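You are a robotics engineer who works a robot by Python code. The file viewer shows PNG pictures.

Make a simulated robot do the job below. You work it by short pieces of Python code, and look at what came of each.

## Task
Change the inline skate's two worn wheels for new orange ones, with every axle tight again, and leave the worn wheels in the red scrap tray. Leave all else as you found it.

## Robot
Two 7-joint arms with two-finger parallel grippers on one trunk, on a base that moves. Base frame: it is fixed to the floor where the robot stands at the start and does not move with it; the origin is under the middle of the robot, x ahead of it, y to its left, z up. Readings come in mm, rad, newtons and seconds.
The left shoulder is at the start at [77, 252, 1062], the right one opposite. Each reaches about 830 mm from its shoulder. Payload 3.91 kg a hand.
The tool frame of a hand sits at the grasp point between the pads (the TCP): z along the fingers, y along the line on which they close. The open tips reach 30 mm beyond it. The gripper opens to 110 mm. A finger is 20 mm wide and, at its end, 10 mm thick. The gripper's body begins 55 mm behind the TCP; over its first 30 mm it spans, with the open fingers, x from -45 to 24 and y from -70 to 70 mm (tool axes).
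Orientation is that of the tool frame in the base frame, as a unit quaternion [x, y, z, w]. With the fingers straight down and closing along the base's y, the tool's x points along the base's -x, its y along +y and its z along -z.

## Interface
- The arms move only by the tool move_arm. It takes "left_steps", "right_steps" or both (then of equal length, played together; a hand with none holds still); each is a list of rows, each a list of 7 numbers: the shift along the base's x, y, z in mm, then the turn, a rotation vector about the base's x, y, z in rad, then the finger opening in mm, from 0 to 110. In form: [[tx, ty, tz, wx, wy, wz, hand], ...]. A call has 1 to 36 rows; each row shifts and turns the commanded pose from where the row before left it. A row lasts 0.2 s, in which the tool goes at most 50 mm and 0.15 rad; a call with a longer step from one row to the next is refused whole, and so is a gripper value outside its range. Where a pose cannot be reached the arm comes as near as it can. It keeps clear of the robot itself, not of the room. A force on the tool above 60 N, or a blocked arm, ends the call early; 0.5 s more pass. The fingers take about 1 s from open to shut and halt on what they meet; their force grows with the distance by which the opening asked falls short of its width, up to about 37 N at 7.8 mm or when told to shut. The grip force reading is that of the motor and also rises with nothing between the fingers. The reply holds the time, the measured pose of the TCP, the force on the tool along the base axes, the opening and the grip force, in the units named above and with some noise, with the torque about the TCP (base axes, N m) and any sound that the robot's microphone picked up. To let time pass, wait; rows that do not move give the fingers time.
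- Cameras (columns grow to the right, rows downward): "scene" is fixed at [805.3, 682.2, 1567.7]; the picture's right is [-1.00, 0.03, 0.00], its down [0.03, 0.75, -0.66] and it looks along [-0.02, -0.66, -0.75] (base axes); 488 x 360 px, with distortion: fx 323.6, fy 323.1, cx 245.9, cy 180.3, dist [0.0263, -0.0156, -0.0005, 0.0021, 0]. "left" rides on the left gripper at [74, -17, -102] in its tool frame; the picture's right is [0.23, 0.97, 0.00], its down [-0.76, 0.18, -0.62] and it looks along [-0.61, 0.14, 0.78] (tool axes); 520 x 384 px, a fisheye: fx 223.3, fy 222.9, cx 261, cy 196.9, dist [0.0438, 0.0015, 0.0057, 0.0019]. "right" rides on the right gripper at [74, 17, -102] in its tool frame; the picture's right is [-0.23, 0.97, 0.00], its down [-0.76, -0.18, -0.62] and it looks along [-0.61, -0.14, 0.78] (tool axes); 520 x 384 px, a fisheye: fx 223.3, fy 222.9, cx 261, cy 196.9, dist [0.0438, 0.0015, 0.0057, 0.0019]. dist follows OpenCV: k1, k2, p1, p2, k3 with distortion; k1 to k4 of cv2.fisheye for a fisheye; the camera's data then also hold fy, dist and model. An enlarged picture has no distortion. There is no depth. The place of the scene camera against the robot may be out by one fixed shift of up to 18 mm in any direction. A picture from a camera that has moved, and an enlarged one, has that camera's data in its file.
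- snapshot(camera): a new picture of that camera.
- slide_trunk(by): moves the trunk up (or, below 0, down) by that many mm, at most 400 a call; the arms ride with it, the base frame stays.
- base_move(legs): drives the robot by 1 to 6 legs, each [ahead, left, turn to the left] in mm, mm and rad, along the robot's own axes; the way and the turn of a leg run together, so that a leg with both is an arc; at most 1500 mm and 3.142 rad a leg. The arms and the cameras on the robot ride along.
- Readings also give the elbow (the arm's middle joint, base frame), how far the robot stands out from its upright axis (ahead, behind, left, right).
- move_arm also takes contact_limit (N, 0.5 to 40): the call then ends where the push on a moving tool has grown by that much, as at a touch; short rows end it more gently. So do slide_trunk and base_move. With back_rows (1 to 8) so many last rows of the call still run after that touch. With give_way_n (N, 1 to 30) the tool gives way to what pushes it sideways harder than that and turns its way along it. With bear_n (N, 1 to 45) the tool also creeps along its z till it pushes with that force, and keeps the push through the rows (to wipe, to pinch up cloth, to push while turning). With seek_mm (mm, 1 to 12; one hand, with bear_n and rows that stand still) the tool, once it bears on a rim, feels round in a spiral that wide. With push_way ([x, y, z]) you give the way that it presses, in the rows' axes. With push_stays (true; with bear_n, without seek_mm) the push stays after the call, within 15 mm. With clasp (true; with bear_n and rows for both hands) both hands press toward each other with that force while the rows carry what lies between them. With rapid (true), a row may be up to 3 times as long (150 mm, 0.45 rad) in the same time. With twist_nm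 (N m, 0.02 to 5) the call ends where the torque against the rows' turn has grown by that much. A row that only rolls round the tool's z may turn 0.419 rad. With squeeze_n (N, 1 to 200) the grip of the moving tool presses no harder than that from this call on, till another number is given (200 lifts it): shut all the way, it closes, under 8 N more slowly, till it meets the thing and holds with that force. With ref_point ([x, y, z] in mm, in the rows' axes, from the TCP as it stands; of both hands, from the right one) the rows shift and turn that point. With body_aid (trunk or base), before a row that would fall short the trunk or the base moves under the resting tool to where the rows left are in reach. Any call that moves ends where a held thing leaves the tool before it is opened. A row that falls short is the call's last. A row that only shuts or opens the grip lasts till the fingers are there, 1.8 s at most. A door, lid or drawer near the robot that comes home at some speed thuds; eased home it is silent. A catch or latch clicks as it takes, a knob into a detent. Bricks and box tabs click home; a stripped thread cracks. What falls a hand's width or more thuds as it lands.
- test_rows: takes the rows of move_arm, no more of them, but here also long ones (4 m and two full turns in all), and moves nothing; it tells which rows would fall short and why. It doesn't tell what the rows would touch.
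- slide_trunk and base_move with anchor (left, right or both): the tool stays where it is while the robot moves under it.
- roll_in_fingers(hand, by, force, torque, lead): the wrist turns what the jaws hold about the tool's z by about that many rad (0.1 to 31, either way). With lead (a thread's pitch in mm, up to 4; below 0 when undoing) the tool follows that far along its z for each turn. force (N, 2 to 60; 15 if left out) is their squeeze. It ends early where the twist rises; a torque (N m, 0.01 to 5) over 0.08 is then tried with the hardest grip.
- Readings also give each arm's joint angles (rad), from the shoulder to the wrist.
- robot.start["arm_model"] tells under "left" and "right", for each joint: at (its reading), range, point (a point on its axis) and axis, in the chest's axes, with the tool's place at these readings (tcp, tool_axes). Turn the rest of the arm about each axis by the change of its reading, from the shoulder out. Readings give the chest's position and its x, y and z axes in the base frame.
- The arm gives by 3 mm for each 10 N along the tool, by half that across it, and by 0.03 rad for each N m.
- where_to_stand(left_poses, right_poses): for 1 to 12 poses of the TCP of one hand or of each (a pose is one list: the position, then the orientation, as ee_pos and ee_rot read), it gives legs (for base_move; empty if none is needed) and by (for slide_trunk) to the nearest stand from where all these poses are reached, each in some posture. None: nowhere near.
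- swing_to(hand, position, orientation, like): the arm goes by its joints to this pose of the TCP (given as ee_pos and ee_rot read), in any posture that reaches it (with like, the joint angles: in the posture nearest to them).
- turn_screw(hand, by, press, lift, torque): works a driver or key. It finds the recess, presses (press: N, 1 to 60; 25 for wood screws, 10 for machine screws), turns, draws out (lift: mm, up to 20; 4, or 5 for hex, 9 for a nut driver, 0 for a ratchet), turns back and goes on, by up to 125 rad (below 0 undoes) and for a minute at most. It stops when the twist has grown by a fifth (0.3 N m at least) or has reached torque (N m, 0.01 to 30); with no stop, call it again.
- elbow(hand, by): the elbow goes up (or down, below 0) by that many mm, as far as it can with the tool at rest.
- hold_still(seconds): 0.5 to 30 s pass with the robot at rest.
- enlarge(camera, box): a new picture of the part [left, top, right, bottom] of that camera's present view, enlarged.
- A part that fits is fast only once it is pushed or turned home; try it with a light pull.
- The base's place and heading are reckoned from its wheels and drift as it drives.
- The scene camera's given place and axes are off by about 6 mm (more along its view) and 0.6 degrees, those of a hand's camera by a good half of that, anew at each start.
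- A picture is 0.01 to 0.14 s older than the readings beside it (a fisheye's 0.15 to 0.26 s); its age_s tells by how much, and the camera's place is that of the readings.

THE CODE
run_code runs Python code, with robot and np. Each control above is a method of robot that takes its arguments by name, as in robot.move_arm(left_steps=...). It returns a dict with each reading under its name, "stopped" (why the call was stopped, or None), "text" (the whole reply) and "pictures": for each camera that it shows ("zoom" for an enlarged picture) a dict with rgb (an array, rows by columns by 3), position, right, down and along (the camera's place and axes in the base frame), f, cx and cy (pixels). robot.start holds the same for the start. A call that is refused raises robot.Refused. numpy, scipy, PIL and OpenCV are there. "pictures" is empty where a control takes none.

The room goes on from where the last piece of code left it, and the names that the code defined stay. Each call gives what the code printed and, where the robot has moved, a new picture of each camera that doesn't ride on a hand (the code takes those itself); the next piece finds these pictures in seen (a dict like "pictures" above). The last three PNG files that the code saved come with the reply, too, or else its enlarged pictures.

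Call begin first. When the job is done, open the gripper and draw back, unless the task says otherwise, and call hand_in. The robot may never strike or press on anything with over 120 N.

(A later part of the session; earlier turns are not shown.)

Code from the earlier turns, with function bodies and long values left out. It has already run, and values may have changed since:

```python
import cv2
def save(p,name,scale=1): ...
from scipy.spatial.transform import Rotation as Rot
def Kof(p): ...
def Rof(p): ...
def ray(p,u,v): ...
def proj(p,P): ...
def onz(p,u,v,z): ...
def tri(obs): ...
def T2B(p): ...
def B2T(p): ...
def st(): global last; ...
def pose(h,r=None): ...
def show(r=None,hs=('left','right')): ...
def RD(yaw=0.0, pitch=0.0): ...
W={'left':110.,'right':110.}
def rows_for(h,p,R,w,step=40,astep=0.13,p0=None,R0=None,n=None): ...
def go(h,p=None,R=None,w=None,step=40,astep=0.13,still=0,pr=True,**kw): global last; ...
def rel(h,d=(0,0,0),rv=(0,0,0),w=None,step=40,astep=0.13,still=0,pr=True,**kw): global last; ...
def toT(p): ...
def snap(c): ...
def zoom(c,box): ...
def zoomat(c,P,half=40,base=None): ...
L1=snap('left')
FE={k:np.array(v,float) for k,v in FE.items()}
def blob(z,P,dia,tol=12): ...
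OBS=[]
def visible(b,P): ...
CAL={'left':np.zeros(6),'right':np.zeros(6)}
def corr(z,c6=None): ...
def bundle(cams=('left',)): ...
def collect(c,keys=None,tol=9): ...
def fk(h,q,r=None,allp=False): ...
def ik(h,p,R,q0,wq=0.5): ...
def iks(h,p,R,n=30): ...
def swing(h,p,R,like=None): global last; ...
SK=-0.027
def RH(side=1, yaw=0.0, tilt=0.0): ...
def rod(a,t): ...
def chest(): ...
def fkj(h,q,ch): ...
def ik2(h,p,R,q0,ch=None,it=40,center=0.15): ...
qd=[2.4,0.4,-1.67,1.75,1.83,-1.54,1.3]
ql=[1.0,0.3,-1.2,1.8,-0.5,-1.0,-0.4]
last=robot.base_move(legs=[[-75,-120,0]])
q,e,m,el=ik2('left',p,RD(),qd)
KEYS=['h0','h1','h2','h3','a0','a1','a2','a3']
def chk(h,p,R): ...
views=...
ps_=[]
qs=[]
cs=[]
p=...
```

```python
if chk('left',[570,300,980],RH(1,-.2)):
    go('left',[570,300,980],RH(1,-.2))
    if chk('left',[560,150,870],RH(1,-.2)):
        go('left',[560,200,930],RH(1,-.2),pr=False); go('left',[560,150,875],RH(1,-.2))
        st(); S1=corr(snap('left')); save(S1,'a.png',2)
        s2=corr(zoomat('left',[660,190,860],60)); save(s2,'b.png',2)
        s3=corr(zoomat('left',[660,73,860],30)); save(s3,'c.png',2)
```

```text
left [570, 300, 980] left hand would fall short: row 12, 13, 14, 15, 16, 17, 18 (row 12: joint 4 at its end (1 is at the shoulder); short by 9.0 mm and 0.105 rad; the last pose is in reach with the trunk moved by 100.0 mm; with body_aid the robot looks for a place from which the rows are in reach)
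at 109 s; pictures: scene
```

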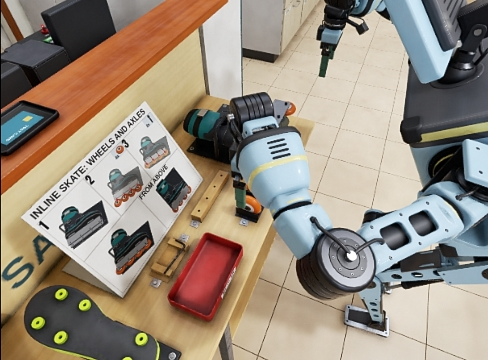

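```python
def path(h,wps,w=None,step=40,astep=0.13,test=True,run=True,still=0,pr=True,**kw):
    global last
    if w is not None: W[h]=float(w)
    p0,R0=pose(h); rows=[]
    for p,R in wps:
        R=R0 if R is None else R; p=p0 if p is None else np.array(p,float)
        rows+=rows_for(h,p,R,W[h],step,astep,p0,R0); p0,R0=p,R
    if test:
        t=robot.test_rows(**{h+'_steps':rows[:36]})['text']
        if 'every row' not in t: print('TEST',len(rows),t[:500]); return False
    if not run: return True
    rows+=[[0,0,0,0,0,0,W[h]]]*still
    while rows:
        last=robot.move_arm(**{h+'_steps':rows[:36]},**kw); rows=rows[36:]
        if last['stopped']: break
    if pr or last['stopped']: show(hs=(h,))
    return not last['stopped']
go('right',[560,-160,1060],RD(),pr=False)
if path('left',[([620,300,1000],RD()),([600,150,990],RH(1,-.3)),([555,130,960],RH(1,-.3)),([555,130,875],RH(1,-.3))]):
    st(); S1=corr(snap('left')); save(S1,'a.png',2)
    s2=corr(zoomat('left',[660,190,860],60)); save(s2,'b.png',2)
    s3=corr(zoomat('left',[660,73,860],30)); save(s3,'c.png',2)
```

```text
left p [555.2 128.7 871.9] x [0.316 0.949 0.001] z [ 0.949 -0.316  0.002] F [ 0.2  0.4 -0.4] M [-0.03  0.03  0.01] w 110.0 g 0.0 q [ 2.24 -0.11 -2.34  2.17 -0.08 -1.94  0.75] elb [ 523.  367. 1078.]
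t 116.3 stopped None ["left joints allow a turn about the tool's z of: [0.349, -4.014]"]
at 117 s; pictures: scene, a.png, b.png, c.png
```

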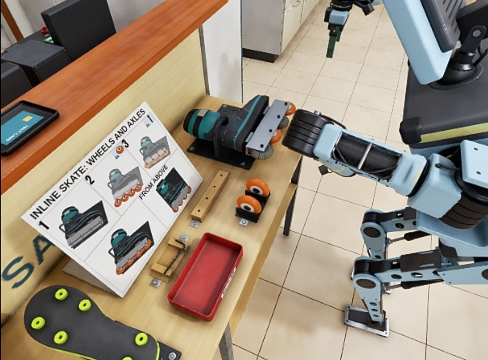

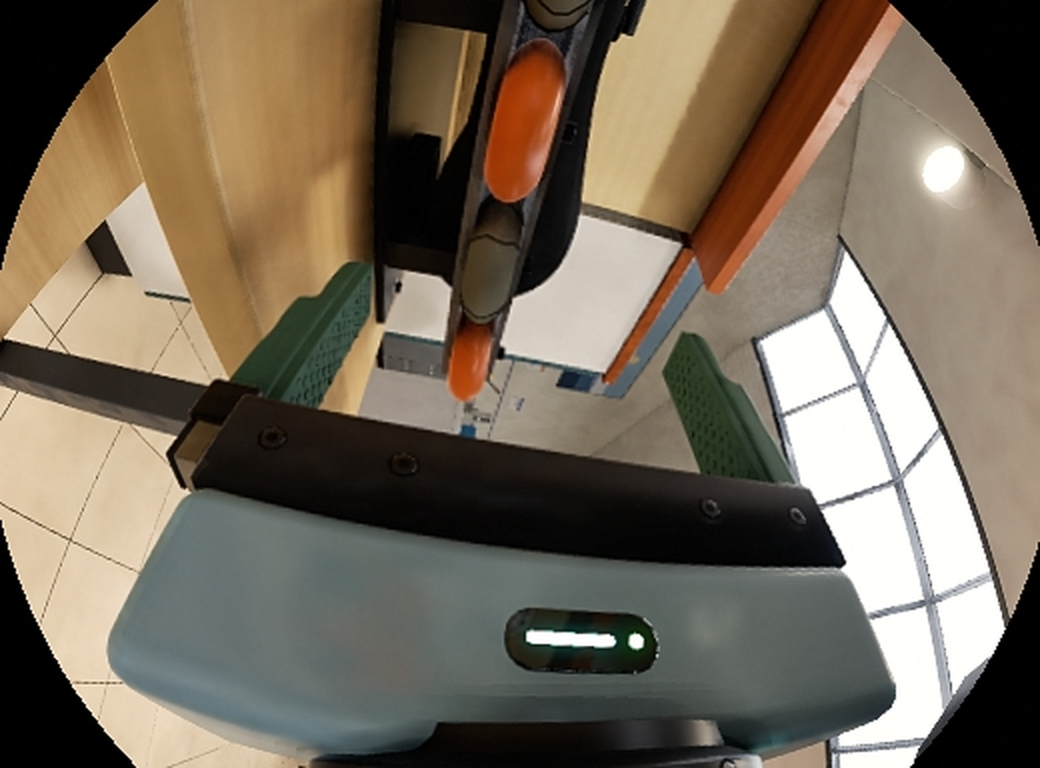

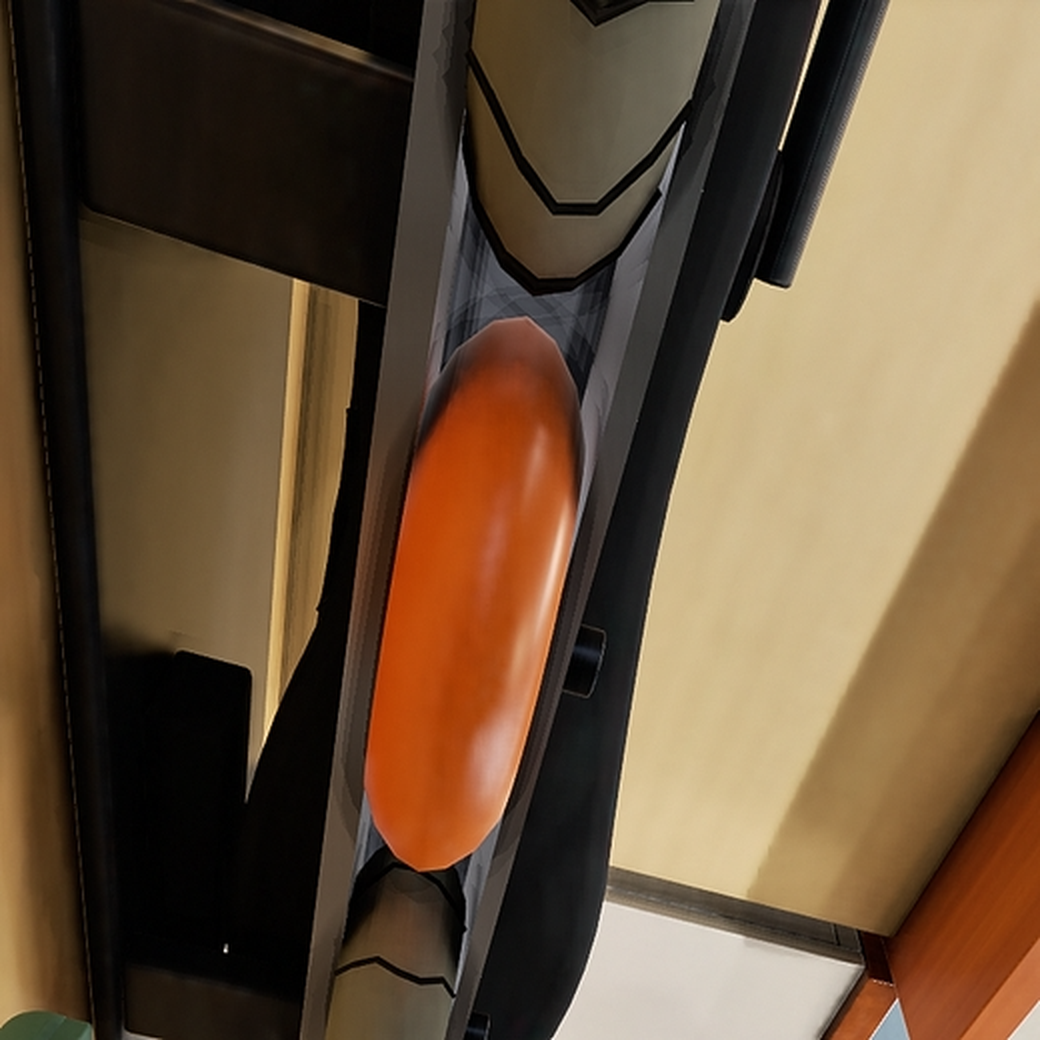

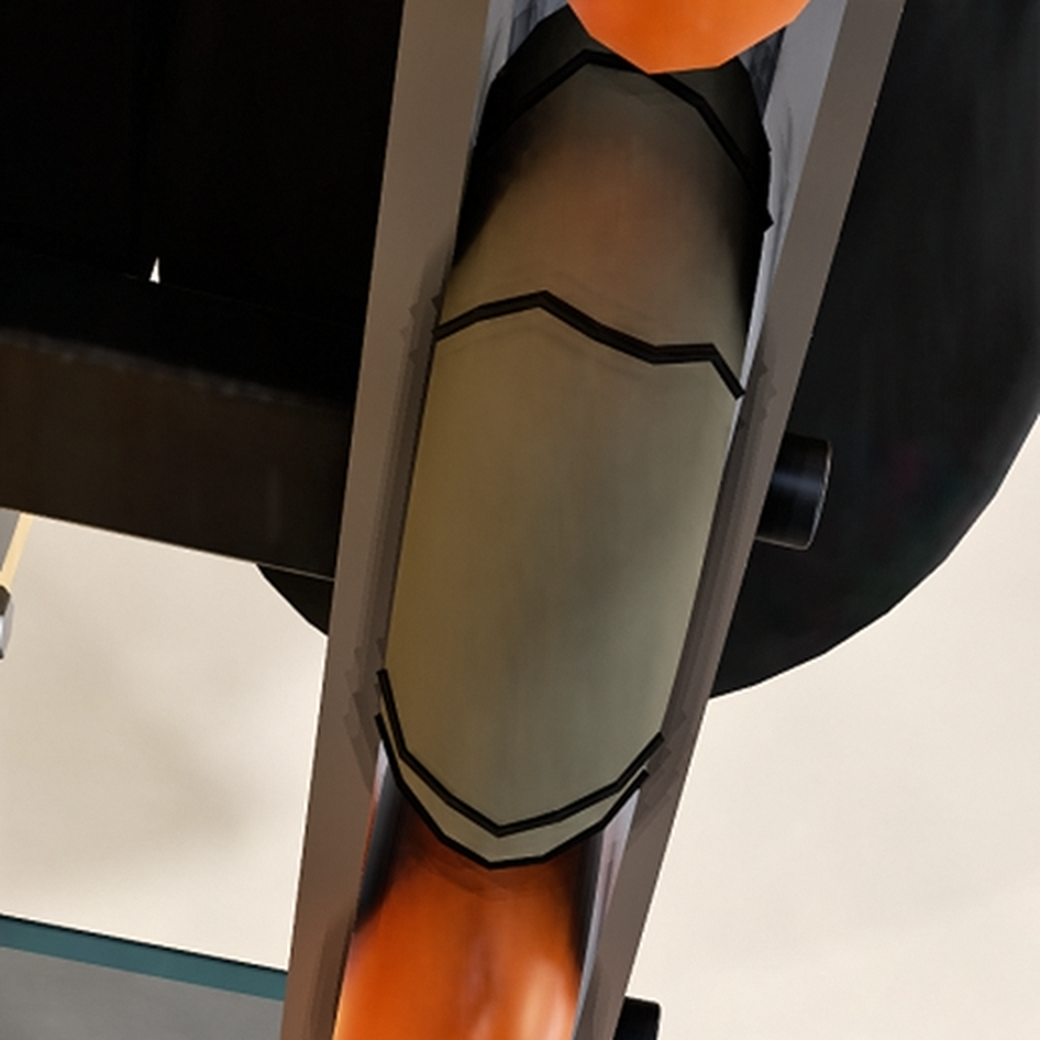

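```python
def rect(z,O,e1,e2,xr,yr,s=12,grid=5,lab=10,gamma=1.0):
    O=np.array(O,float);e1=np.array(e1,float);e2=np.array(e2,float)
    xs=np.arange(xr[0],xr[1],1/s); ys=np.arange(yr[1],yr[0],-1/s); X,Y=np.meshgrid(xs,ys)
    P=O+X[...,None]*e1+Y[...,None]*e2; uv=proj(z,P.reshape(-1,3)).reshape(*X.shape,2).astype(np.float32)
    im=cv2.remap(np.ascontiguousarray(z['rgb']).astype(np.uint8),uv[...,0],uv[...,1],cv2.INTER_CUBIC)
    if gamma!=1: im=(255*(im/255.)**gamma).astype(np.uint8)
    if grid:
        ov=im.copy()
        for x in np.arange(np.ceil(xr[0]/grid)*grid,xr[1],grid):
            c=int(round((x-xr[0])*s)); cv2.line(ov,(c,0),(c,im.shape[0]),(0,255,255),1)
        for y in np.arange(np.ceil(yr[0]/grid)*grid,yr[1],grid):
            c=int(round((yr[1]-y)*s)); cv2.line(ov,(0,c),(im.shape[1],c),(0,255,255),1)
        im=cv2.addWeighted(im,0.72,ov,0.28,0)
        for x in np.arange(np.ceil(xr[0]/lab)*lab,xr[1],lab):
            cv2.putText(im,'%g'%x,(int((x-xr[0])*s)+2,12),0,0.42,(255,0,255),1,cv2.LINE_AA)
        for y in np.arange(np.ceil(yr[0]/lab)*lab,yr[1],lab):
            cv2.putText(im,'%g'%y,(2,int((yr[1]-y)*s)-2),0,0.42,(255,0,255),1,cv2.LINE_AA)
    return im
def top(z,Z,ur,vr,**kw):
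    # image right = +V (robot's left), image down = +U ; labels: x=V, y=-U
    return rect(z,[0,0,Z],[0,1,0],[-1,0,0],vr,(-ur[1],-ur[0]),**kw)
def hcat(ims):
    h=max(i.shape[0] for i in ims); return np.hstack([np.pad(i,((0,h-i.shape[0]),(0,4),(0,0))) for i in ims])
def vcat(ims):
    w=max(i.shape[1] for i in ims); return np.vstack([np.pad(i,((0,4),(0,w-i.shape[1]),(0,0))) for i in ims])
eS=np.array([-np.sin(SK),np.cos(SK),0]); nS=np.array([np.cos(SK),np.sin(SK),0])
ims=[]
b=snap('left')
for k in ['a0','a1','a2','a3']:
    z=corr(zoomat('left',FE[k]-[0,0,12],24,b)); ims.append(rect(z,[*FE[k][:2],0],eS,[0,0,1],(-14,14),(835,890),s=10,gamma=0.6))
save(hcat(ims),'a.png')
save(rect(s2,np.r_[FE['a2'][:2],0]-12*nS,eS,[0,0,1],(-50,70),(760,890),s=7,gamma=0.7),'b.png')
save(rect(s3,np.r_[FE['a1'][:2],0]-12*nS,eS,[0,0,1],(-40,40),(830,890),s=12,gamma=0.7),'c.png')
```

```text
at 117 s; pictures: a.png, b.png, c.png
```

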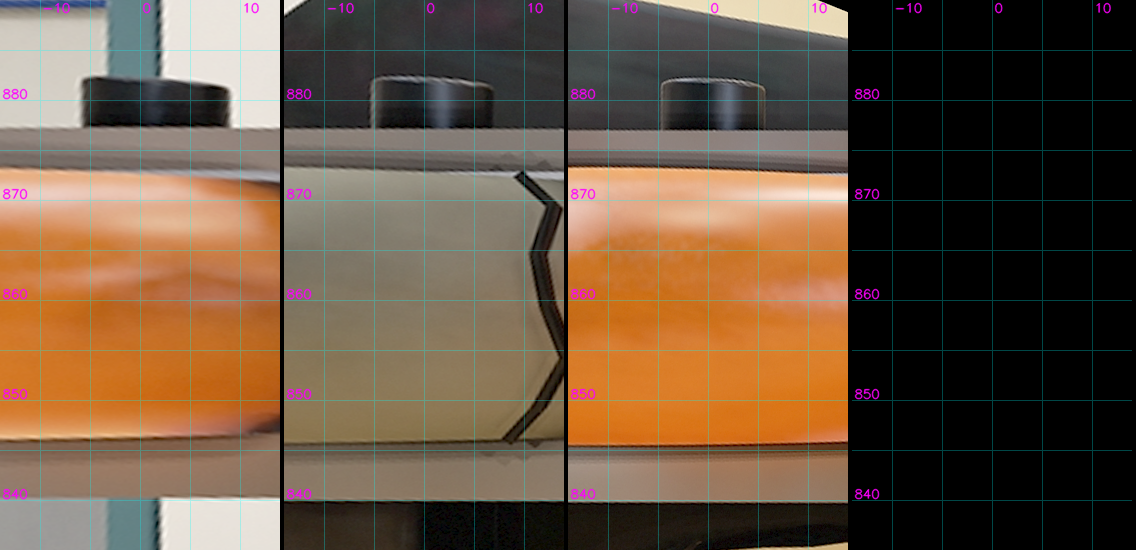

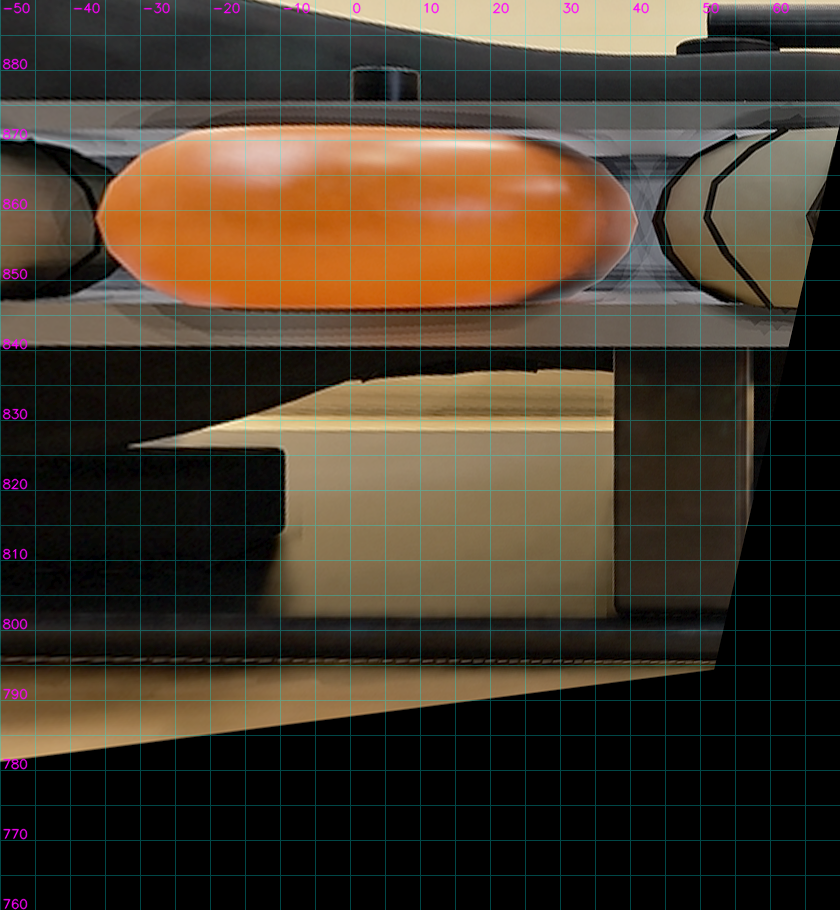

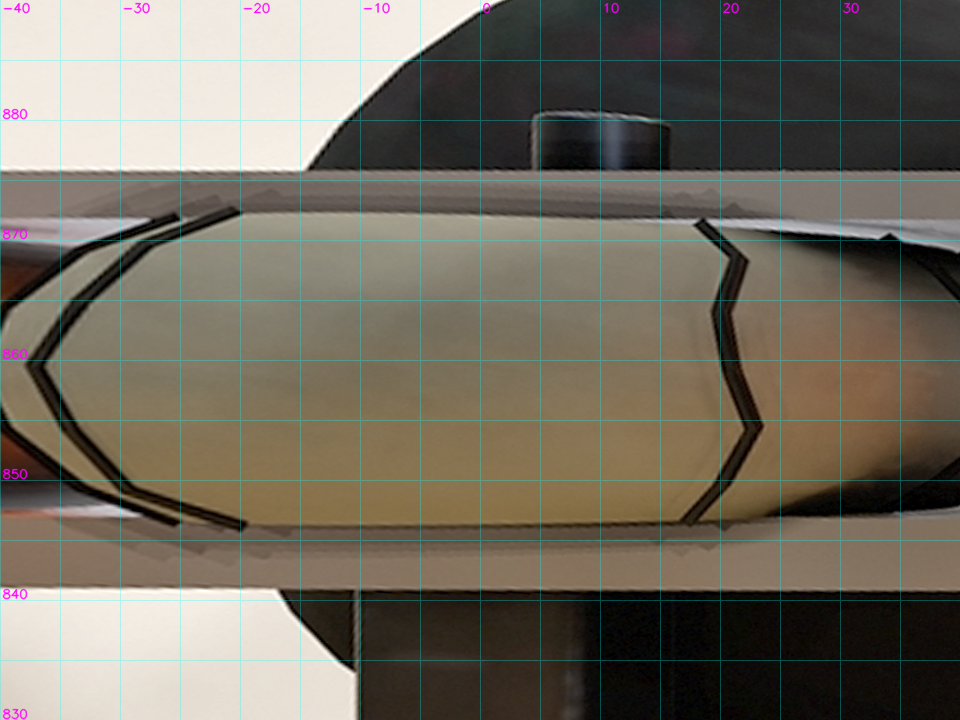

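```python
path('left',[([555,130,960],None),([600,150,990],None),([620,300,1000],RD()),([700,560,960],RD())])
path('left',[([735,610,900],RD())]); st(); K1=corr(zoomat('left',[770,615,790],50))
path('left',[([745,610,900],RD(-1.57+SK))]); st(); K2=corr(zoomat('left',[770,615,790],55)); kb=snap('left'); save(kb,'a.png',2)
save(K1,'b.png',2); save(K2,'c.png',2)
```

```text
left p [700.8 562.9 963.2] x [-1.     0.    -0.005] z [ 0.005 -0.005 -1.   ] F [ 0.3 -0.4 -0.6] M [ 0.    0.   -0.01] w 110.0 g 0.1 q [ 2.33  0.92 -1.57  1.38  1.66 -1.73  0.46] elb [ 416.  671. 1100.]
t 123.3 stopped None ["left joints allow a turn about the tool's z of: [3.316, -2.443]"]
left p [735.3 608.9 901.5] x [-1.     0.002  0.002] z [-0.002  0.002 -1.   ] F [-0.4 -0.1 -0.2] M [0.   0.   0.01] w 110.0 g 0.3 q [ 2.21  0.86 -1.58  1.13  1.59 -1.63  0.26] elb [ 432.  659. 1075.]
t 124.4 stopped None ["left joints allow a turn about the tool's z of: [3.142, -2.618]"]
left p [743.9 609.8 897.2] x [ 0.029  1.    -0.002] z [-0.001 -0.002 -1.   ] F [ 0.3 -0.3 -0.7] M [0.   0.   0.01] w 110.0 g 0.1 q [ 2.16  0.83 -1.54  1.07  1.57 -1.63 -1.37] elb [ 439.  651. 1068.]
t 127.9 stopped None ["left joints allow a turn about the tool's z of: [1.571, -4.363]"]
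at 128 s; pictures: scene, a.png, b.png, c.png
```

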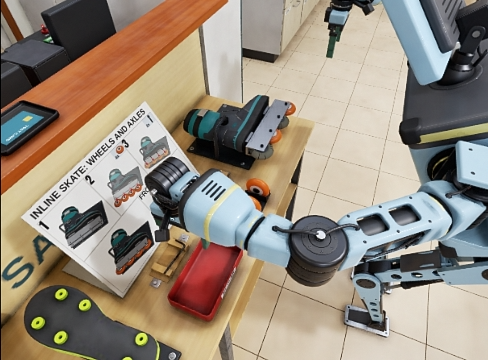

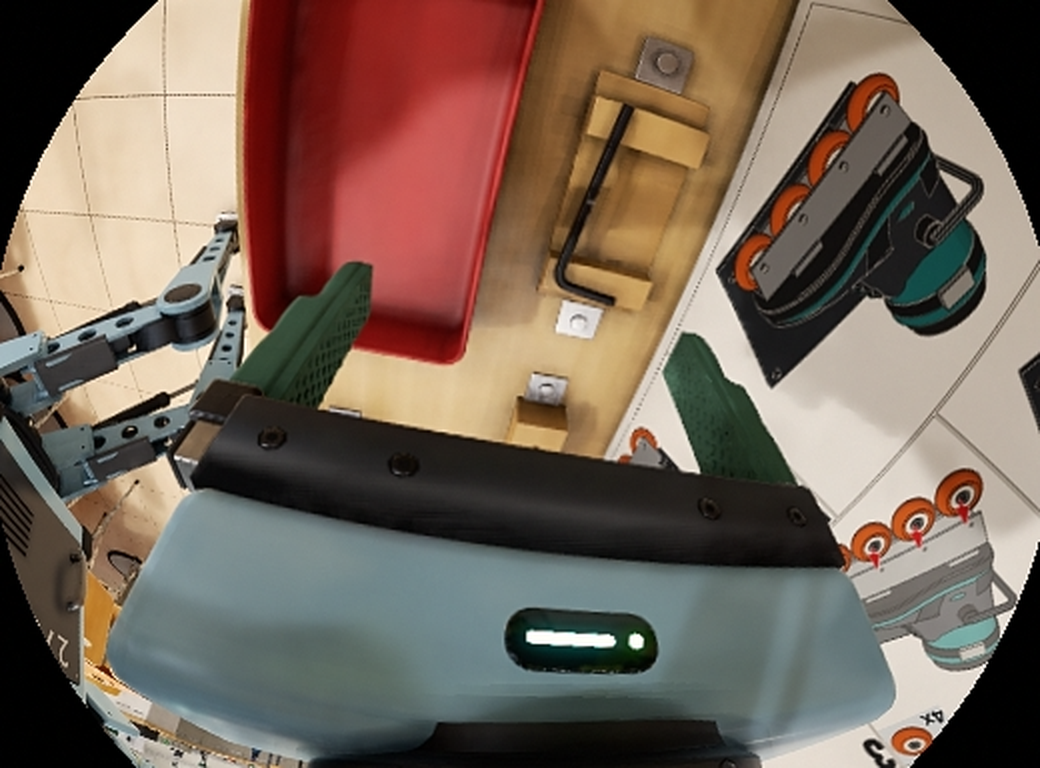

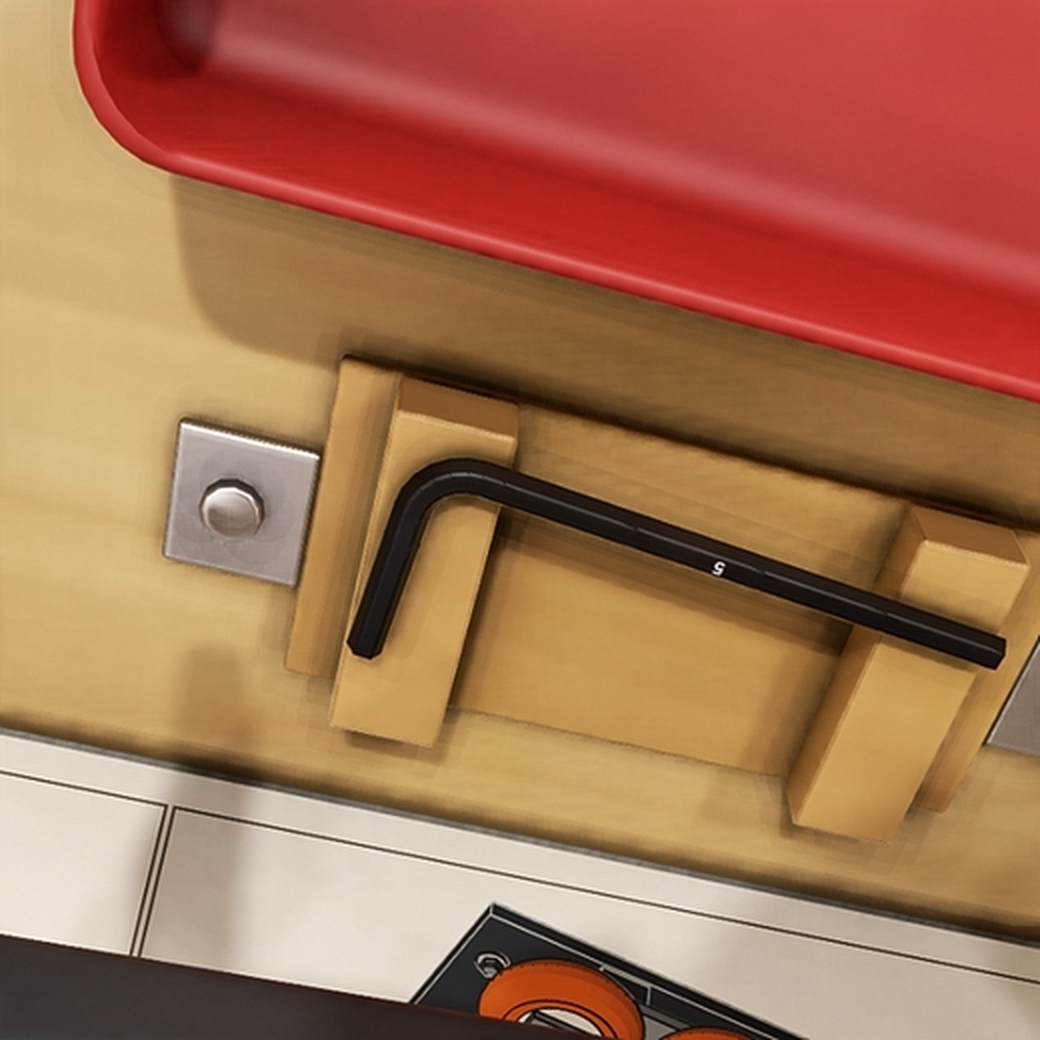

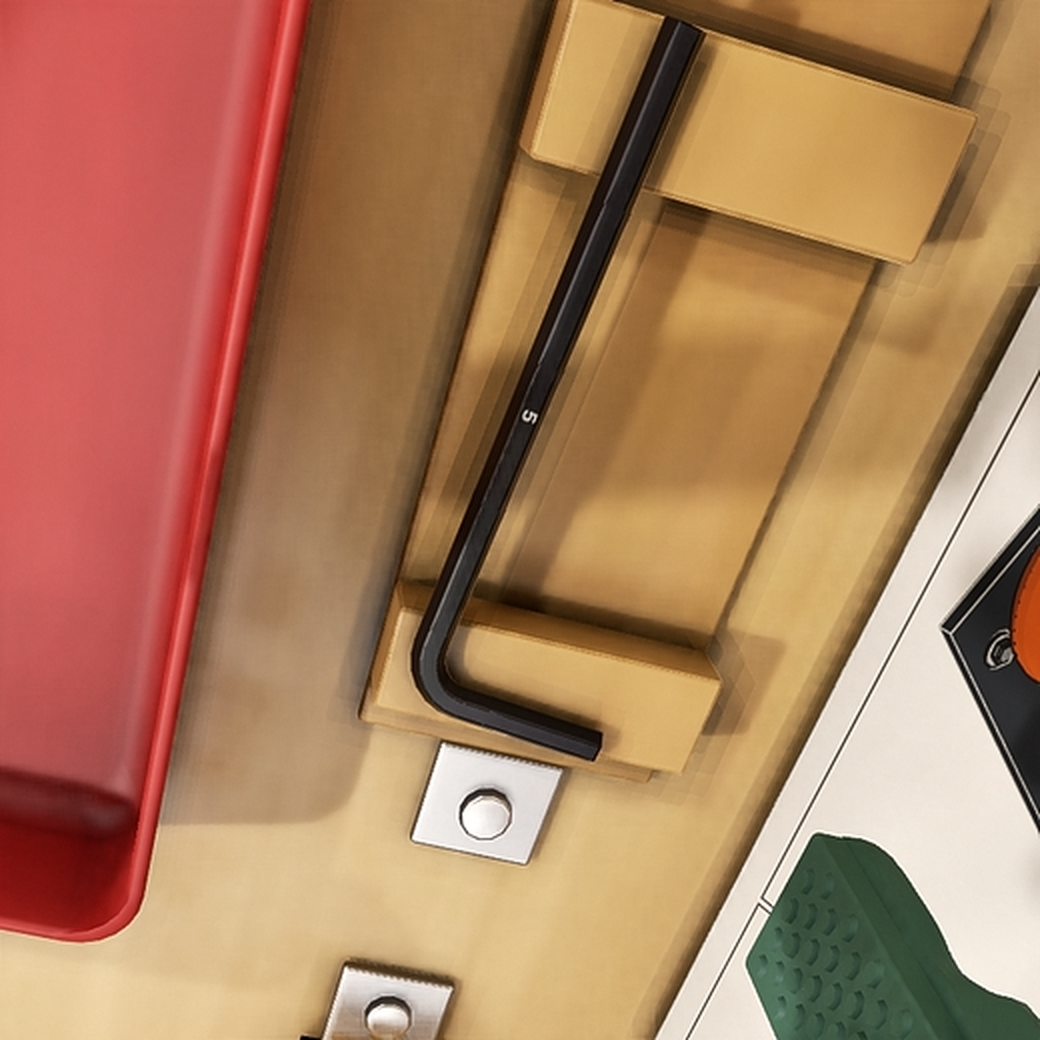

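```python
def t2(*obs): 
    X,e=tri([(p,u/2-0.25,v/2-0.25) for p,u,v in obs]); print(X.round(1),e.round(1)); return X
m5=t2((K1,718,568),(K2,529,416))
t2((K1,1000,654),(K2,683,23)); t2((K1,362,651),(K2,598,747))
print('block tops'); t2((K1,331,724),(K2,681,771)); t2((K1,890,841),(K2,977,117)); t2((K1,797,825),(K2,912,262)); t2((K1,920,543),(K2,534,157))
print('tab corners'); t2((K1,180,420),(K2,411,841)); t2((K1,163,554),(K2,528,864))
print('card'); t2((K1,494,905),(K2,941,629))
save(hcat([top(K1,m5[2]-2.5,(745,820),(555,680),s=8),]),'a.png'); save(top(K2,m5[2]-2.5,(745,820),(555,680),s=8),'b.png')
```

```text
[765.2 640.3 801.1] [0.6 0.6]
[770.3 687.3 799.3] [0.6 0.6]
[793.1 591.9 798. ] [0.7 0.7]
block tops
[809.6 589.3 795.2] [0.7 0.7]
[812.3 686.2 794.6] [0.9 0.9]
[811.6 669.1 795.8] [0.7 0.7]
[757.3 670.  794.9] [0.6 0.6]
tab corners
[769.7 558.8 781.8] [0.9 0.9]
[793.4 558.2 781. ] [0.9 0.9]
card
[840.  622.7 797.1] [1. 1.]
at 128 s; pictures: a.png, b.png
```

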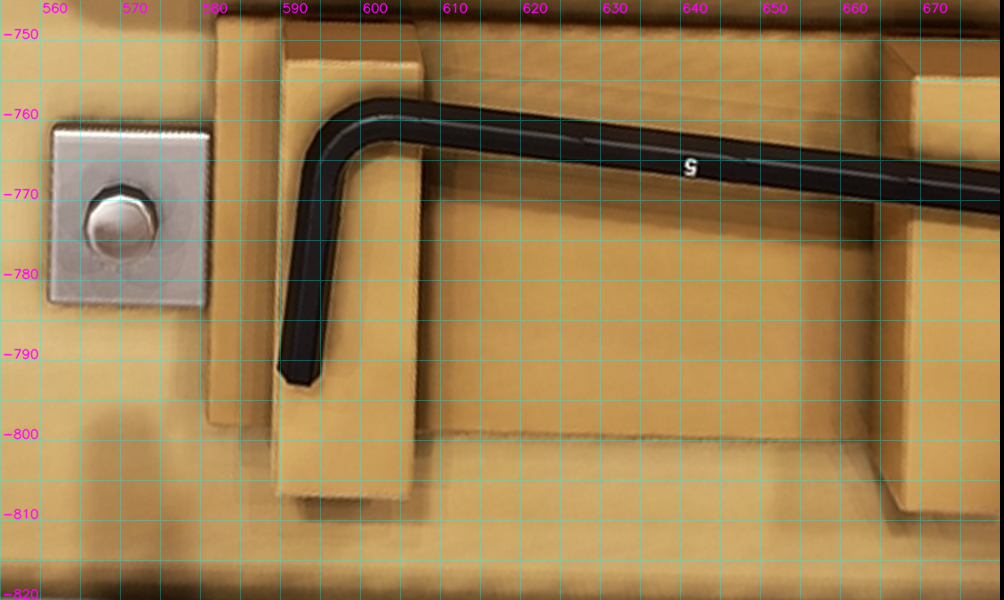

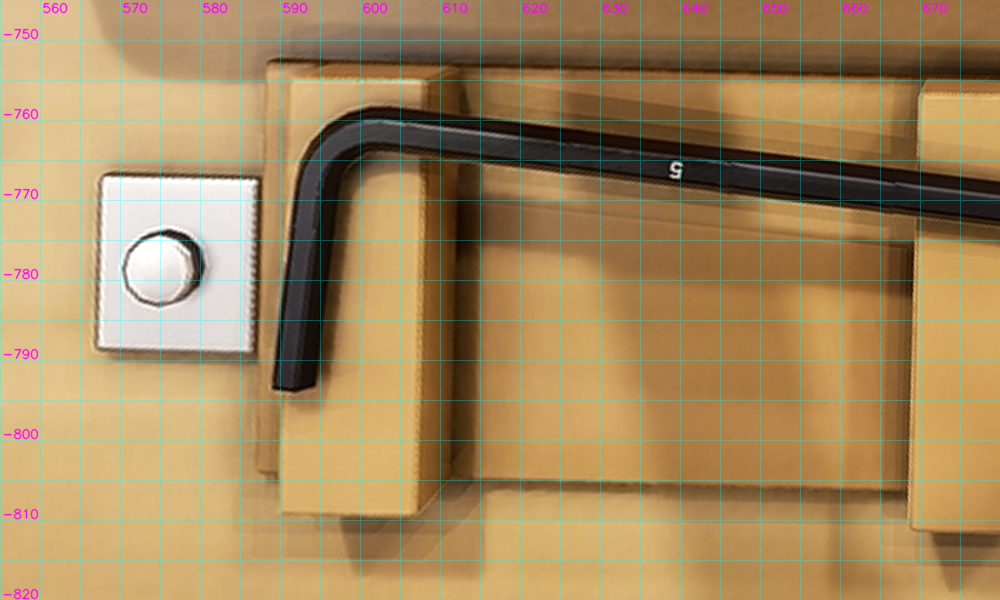

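```python
kb=corr(kb); L1c=corr(L1)
t2((kb,462,358),(L1c,430,195)); t2((kb,256,322),(L1c,464,24))
def Rx(a): return Rot.from_euler('x',a).as_matrix()
def Ry(a): return Rot.from_euler('y',a).as_matrix()
def Rz(a): return Rot.from_euler('z',a).as_matrix()
RLh=Rx(-np.pi/4)@RD(-np.pi/2); RRh=Rx(np.pi/4)@RD()
print(RLh,RRh)
PK=np.array([590,170,990.])  # key bend at hand-over
a_=RRh[:,2]
pL=PK+60*a_-20*RLh[:,2]; pR=PK+10*a_
print(ik2('left',pL,RLh,last['left_joint angles']),ik2('right',pR,RRh,last['right_joint angles']))
path('left',[([720,580,980],None),([620,400,1010],RD(-np.pi/2)),(pL,RLh)],w=18)
path('right',[([580,0,1060],RD()),(pR-50*a_,RRh)],w=30)
st(); save(snap('left'),'a.png',2); save(snap('right'),'b.png',2)
save(toT(robot.enlarge(camera='scene',box=[250,40,390,170])['pictures']['zoom']),'c.png',2)
```

```text
[721.4 558.  824. ] [0.5 0.5]
[613.4 559.3 824.3] [1.6 1.6]
[[-0.     1.     0.   ]
 [ 0.707  0.    -0.707]
 [-0.707 -0.    -0.707]] [[-1.     0.     0.   ]
 [ 0.     0.707  0.707]
 [ 0.     0.707 -0.707]]
(array([ 1.968,  0.739, -1.259,  1.976,  1.825, -1.068, -0.405]), np.float64(1.2956342084719554e-11), np.float64(0.536846423965327), array([ 455.895,  630.134, 1026.94 ])) (array([ 2.095,  0.607, -1.353,  1.928, -1.329,  1.004, -1.855]), np.float64(1.9306008147124368e-11), np.float64(0.5852989500733348), array([ 488.251, -242.325, 1056.889]))
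left p [590.2 225.5 961.5] x [-0.002  0.711 -0.703] z [-0.001 -0.703 -0.711] F [-0.6 -0.3  0.1] M [-0.   -0.04  0.01] w 18.4 g 0.1 q [ 2.    0.74 -1.29  1.97  1.84 -1.06 -0.41] elb [ 456.  630. 1033.]
t 132.0 stopped None ["left joints allow a turn about the tool's z of: [2.618, -4.014]"]
right p [ 589.   142.3 1018.5] x [-1.     0.004 -0.001] z [ 0.004  0.705 -0.709] F [-0.1  0.2  0.6] M [-0.01 -0.04  0.03] w 29.9 g 0.1 q [ 2.15  0.69 -1.31  1.94 -1.23  1.07 -1.9 ] elb [ 472. -266. 1073.]
t 134.9 stopped None ["right joints allow a turn about the tool's z of: [5.585, -1.047]"]
at 135 s; pictures: scene, a.png, b.png, c.png
```

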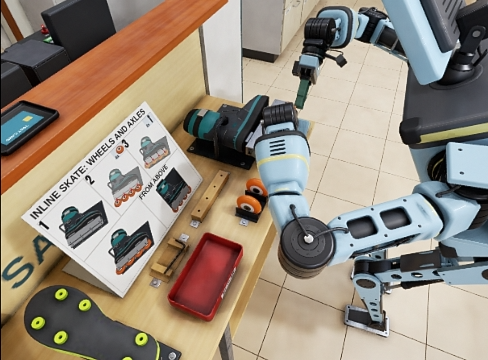

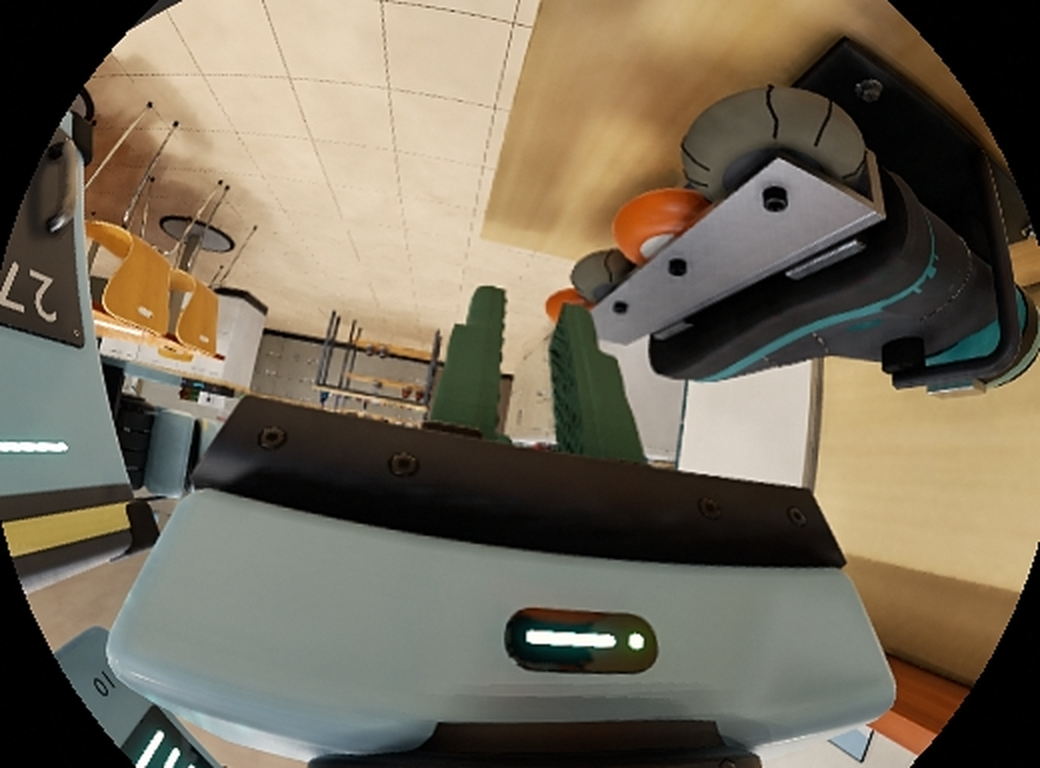

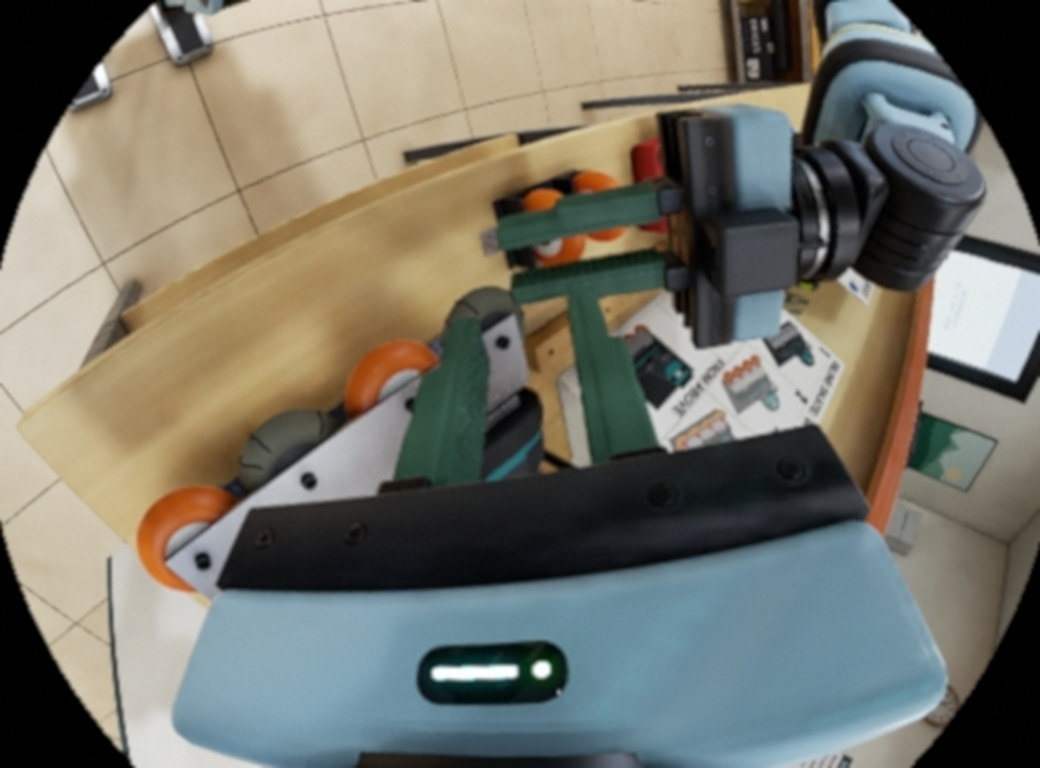

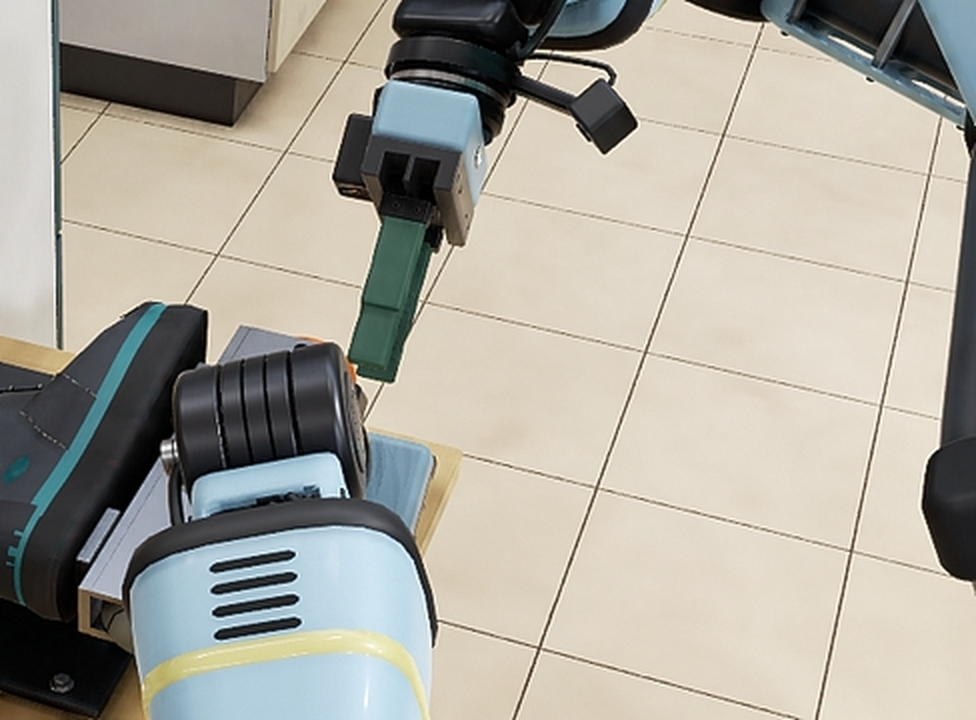

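```python
MT={}
for c in ('left','right'):
    A=[];B=[]
    for o in OBS:
        if o['cam']!=c: continue
        z=o['z']; p,R=z['tcp']; A.append(R.T@(z['position']-p)); B.append(R.T@Rof(z))
    Rm=Rot.from_matrix(B).mean(); print(c,np.mean(A,0),np.std(A,0),np.std((Rot.from_matrix(B)*Rm.inv()).as_rotvec(),0)*1000); MT[c]=(np.mean(A,0),Rm.as_matrix())
def intool(z,cal=None):
    # picture expressed in its own hand's tool frame
    q=dict(z); t,R=MT[z['cam']]; q['position']=t; q['right'],q['down'],q['along']=R.T; return corr(q,cal)
def drawl(im,z,segs,col=(255,0,255),sc=2):
    for a,b in segs:
        pts=proj(z,np.linspace(a,b,12)); pts=((pts+0.5)*sc-0.5)*16
        cv2.polylines(im,[pts.astype(np.int32)],False,col,1,cv2.LINE_AA,4)
    return im
def big(z,sc=2,gamma=1): 
    im=cv2.resize(np.ascontiguousarray(z['rgb']).astype(np.uint8),None,fx=sc,fy=sc,interpolation=cv2.INTER_CUBIC)
    return (255*(im/255.)**gamma).astype(np.uint8)
def fingers(w):
    s=[]
    for g in (1,-1):
        y0,y1=g*w/2,g*(w/2+10)
        s+=[([10,y0,-20],[10,y0,30]),([-10,y0,-20],[-10,y0,30]),([10,y1,0],[10,y1,30]),([10,y0,30],[10,y1,30]),([10,y0,30],[-10,y0,30]),([-10,y0,30],[-10,y1,30]),([10,y1,30],[-10,y1,30])]
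    return [(np.array(a,float),np.array(b,float)) for a,b in s]
FZ={}
for c,n in (('left','a.png'),('right','b.png')):
    z=zoom(c,[200,115,330,235]); FZ[c]=(z,last[c+'_width']); zt=intool(z); save(drawl(big(z,gamma=.7),zt,fingers(last[c+'_width'])),n)
```

```text
left [  74.423  -16.886 -102.541] [1.015 1.234 0.876] [1.198 0.995 1.231]
right [  74.298   16.57  -101.567] [0.76  1.205 0.923] [1.877 1.281 1.685]
at 135 s; pictures: a.png, b.png
```

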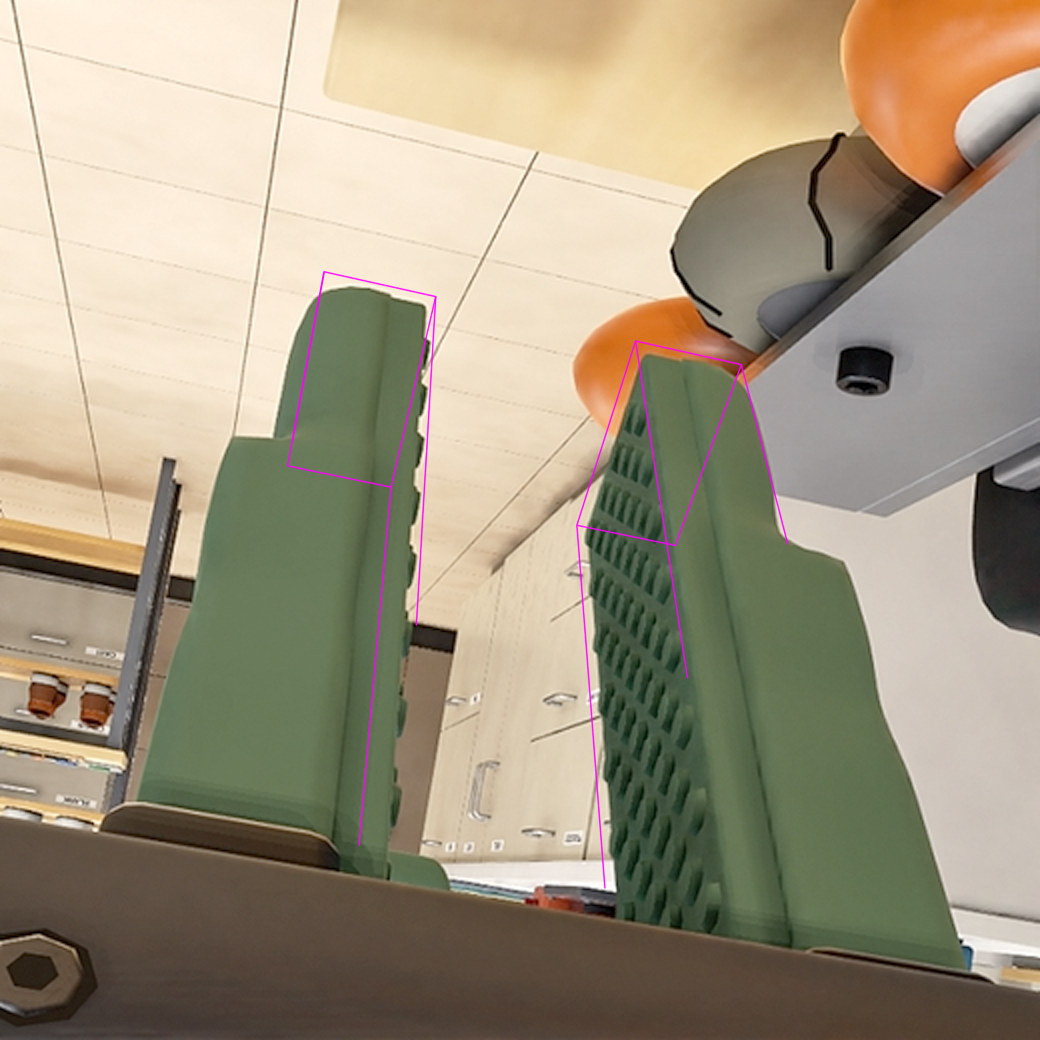

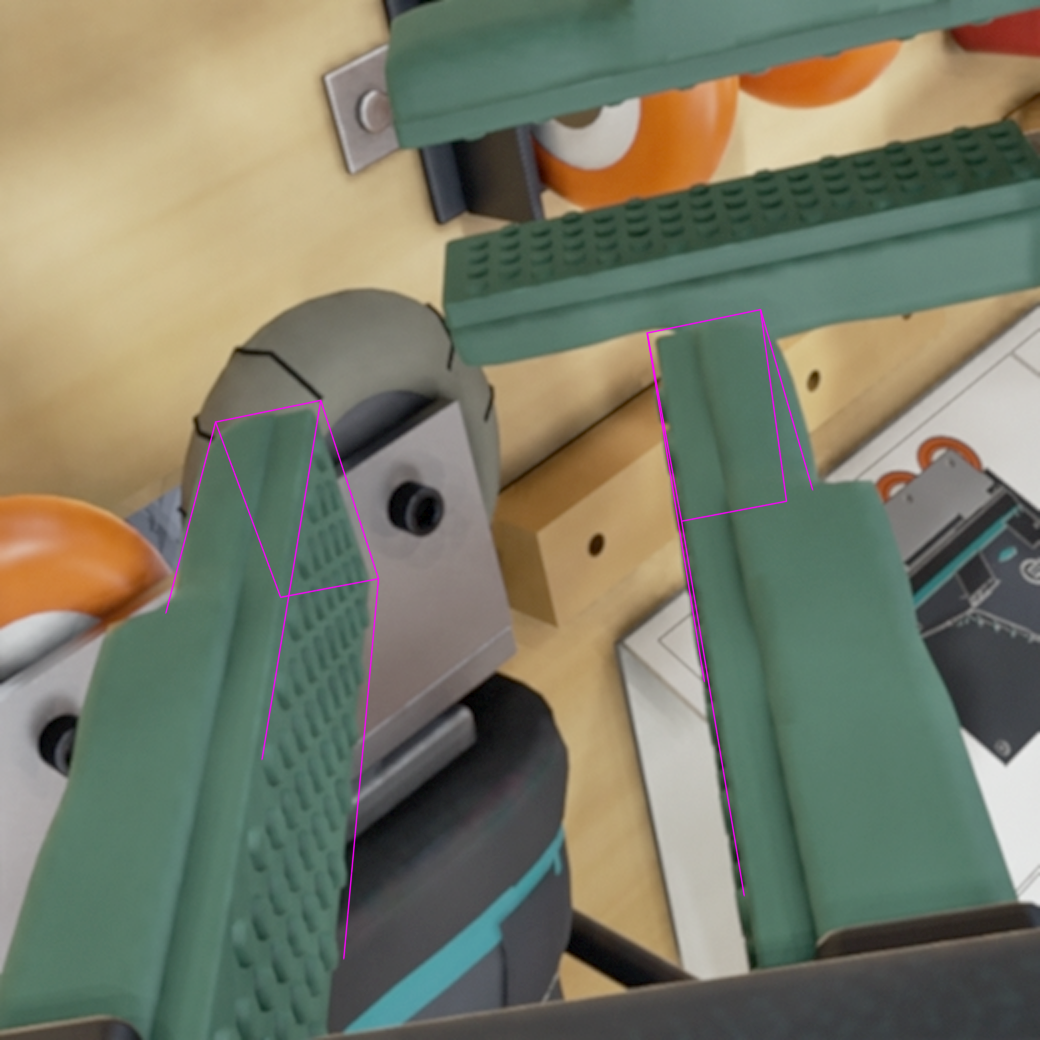

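```python
import io,contextlib,copy
OBS0=copy.deepcopy(OBS); FE0=copy.deepcopy(FE); CAL0=copy.deepcopy(CAL)
def mix(z,at,ar):
    q=dict(z); p,R=z['tcp']; t,Rm=MT[z['cam']]; Rc=Rof(z); Rtool=Rc@Rm.T; pc=z['position']-Rtool@t
    Rn=Rot.from_rotvec(ar*Rot.from_matrix(R@Rtool.T).as_rotvec()).as_matrix()@Rtool; pn=pc+at*(p-pc)
    q['position']=pn+Rn@t; q['right'],q['down'],q['along']=(Rn@Rm).T; return q
for at,ar in [(0,0),(0.5,0),(1,0),(0.5,0.5),(1,1)]:
    OBS=[dict(o,z=mix(o['z'],at,ar)) for o in OBS0]
    f=io.StringIO()
    with contextlib.redirect_stdout(f): bundle(('left','right'))
    s=f.getvalue(); print(at,ar,s[s.index('median'):].split('\n')[:3])
OBS=OBS0; FE=copy.deepcopy(FE0); CAL=copy.deepcopy(CAL0)
```

```text
0 0 ['median 0.7189142503344434', 'left [-2.778  4.707 -3.552] [ 7.429  2.207 -4.003]', 'right [-1.273 -0.235 -4.873] [ 0.372  1.518 -4.509]']
0.5 0 ['median 0.4119935848380557', 'left [-2.225  3.635 -3.476] [ 4.464 -0.068 -4.648]', 'right [-0.97  -1.095 -4.762] [-2.004  0.165 -5.181]']
1 0 ['median 0.6909307879200339', 'left [-2.055  2.745 -3.312] [ 1.855 -1.894 -4.576]', 'right [-0.366 -1.901 -4.737] [-5.025 -1.786 -5.704]']
0.5 0.5 ['median 0.36253574724724863', 'left [-2.033  3.689 -3.139] [ 5.412 -0.582 -5.053]', 'right [-0.833 -1.123 -4.44 ] [-1.412  0.143 -5.796]']
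1 1 ['median 0.5984476558865073', 'left [-1.648  2.838 -2.7  ] [ 3.485 -2.808 -5.431]', 'right [-0.053 -1.905 -4.152] [-3.764 -2.047 -6.875]']
at 135 s; pictures: none, as the robot has not moved
```

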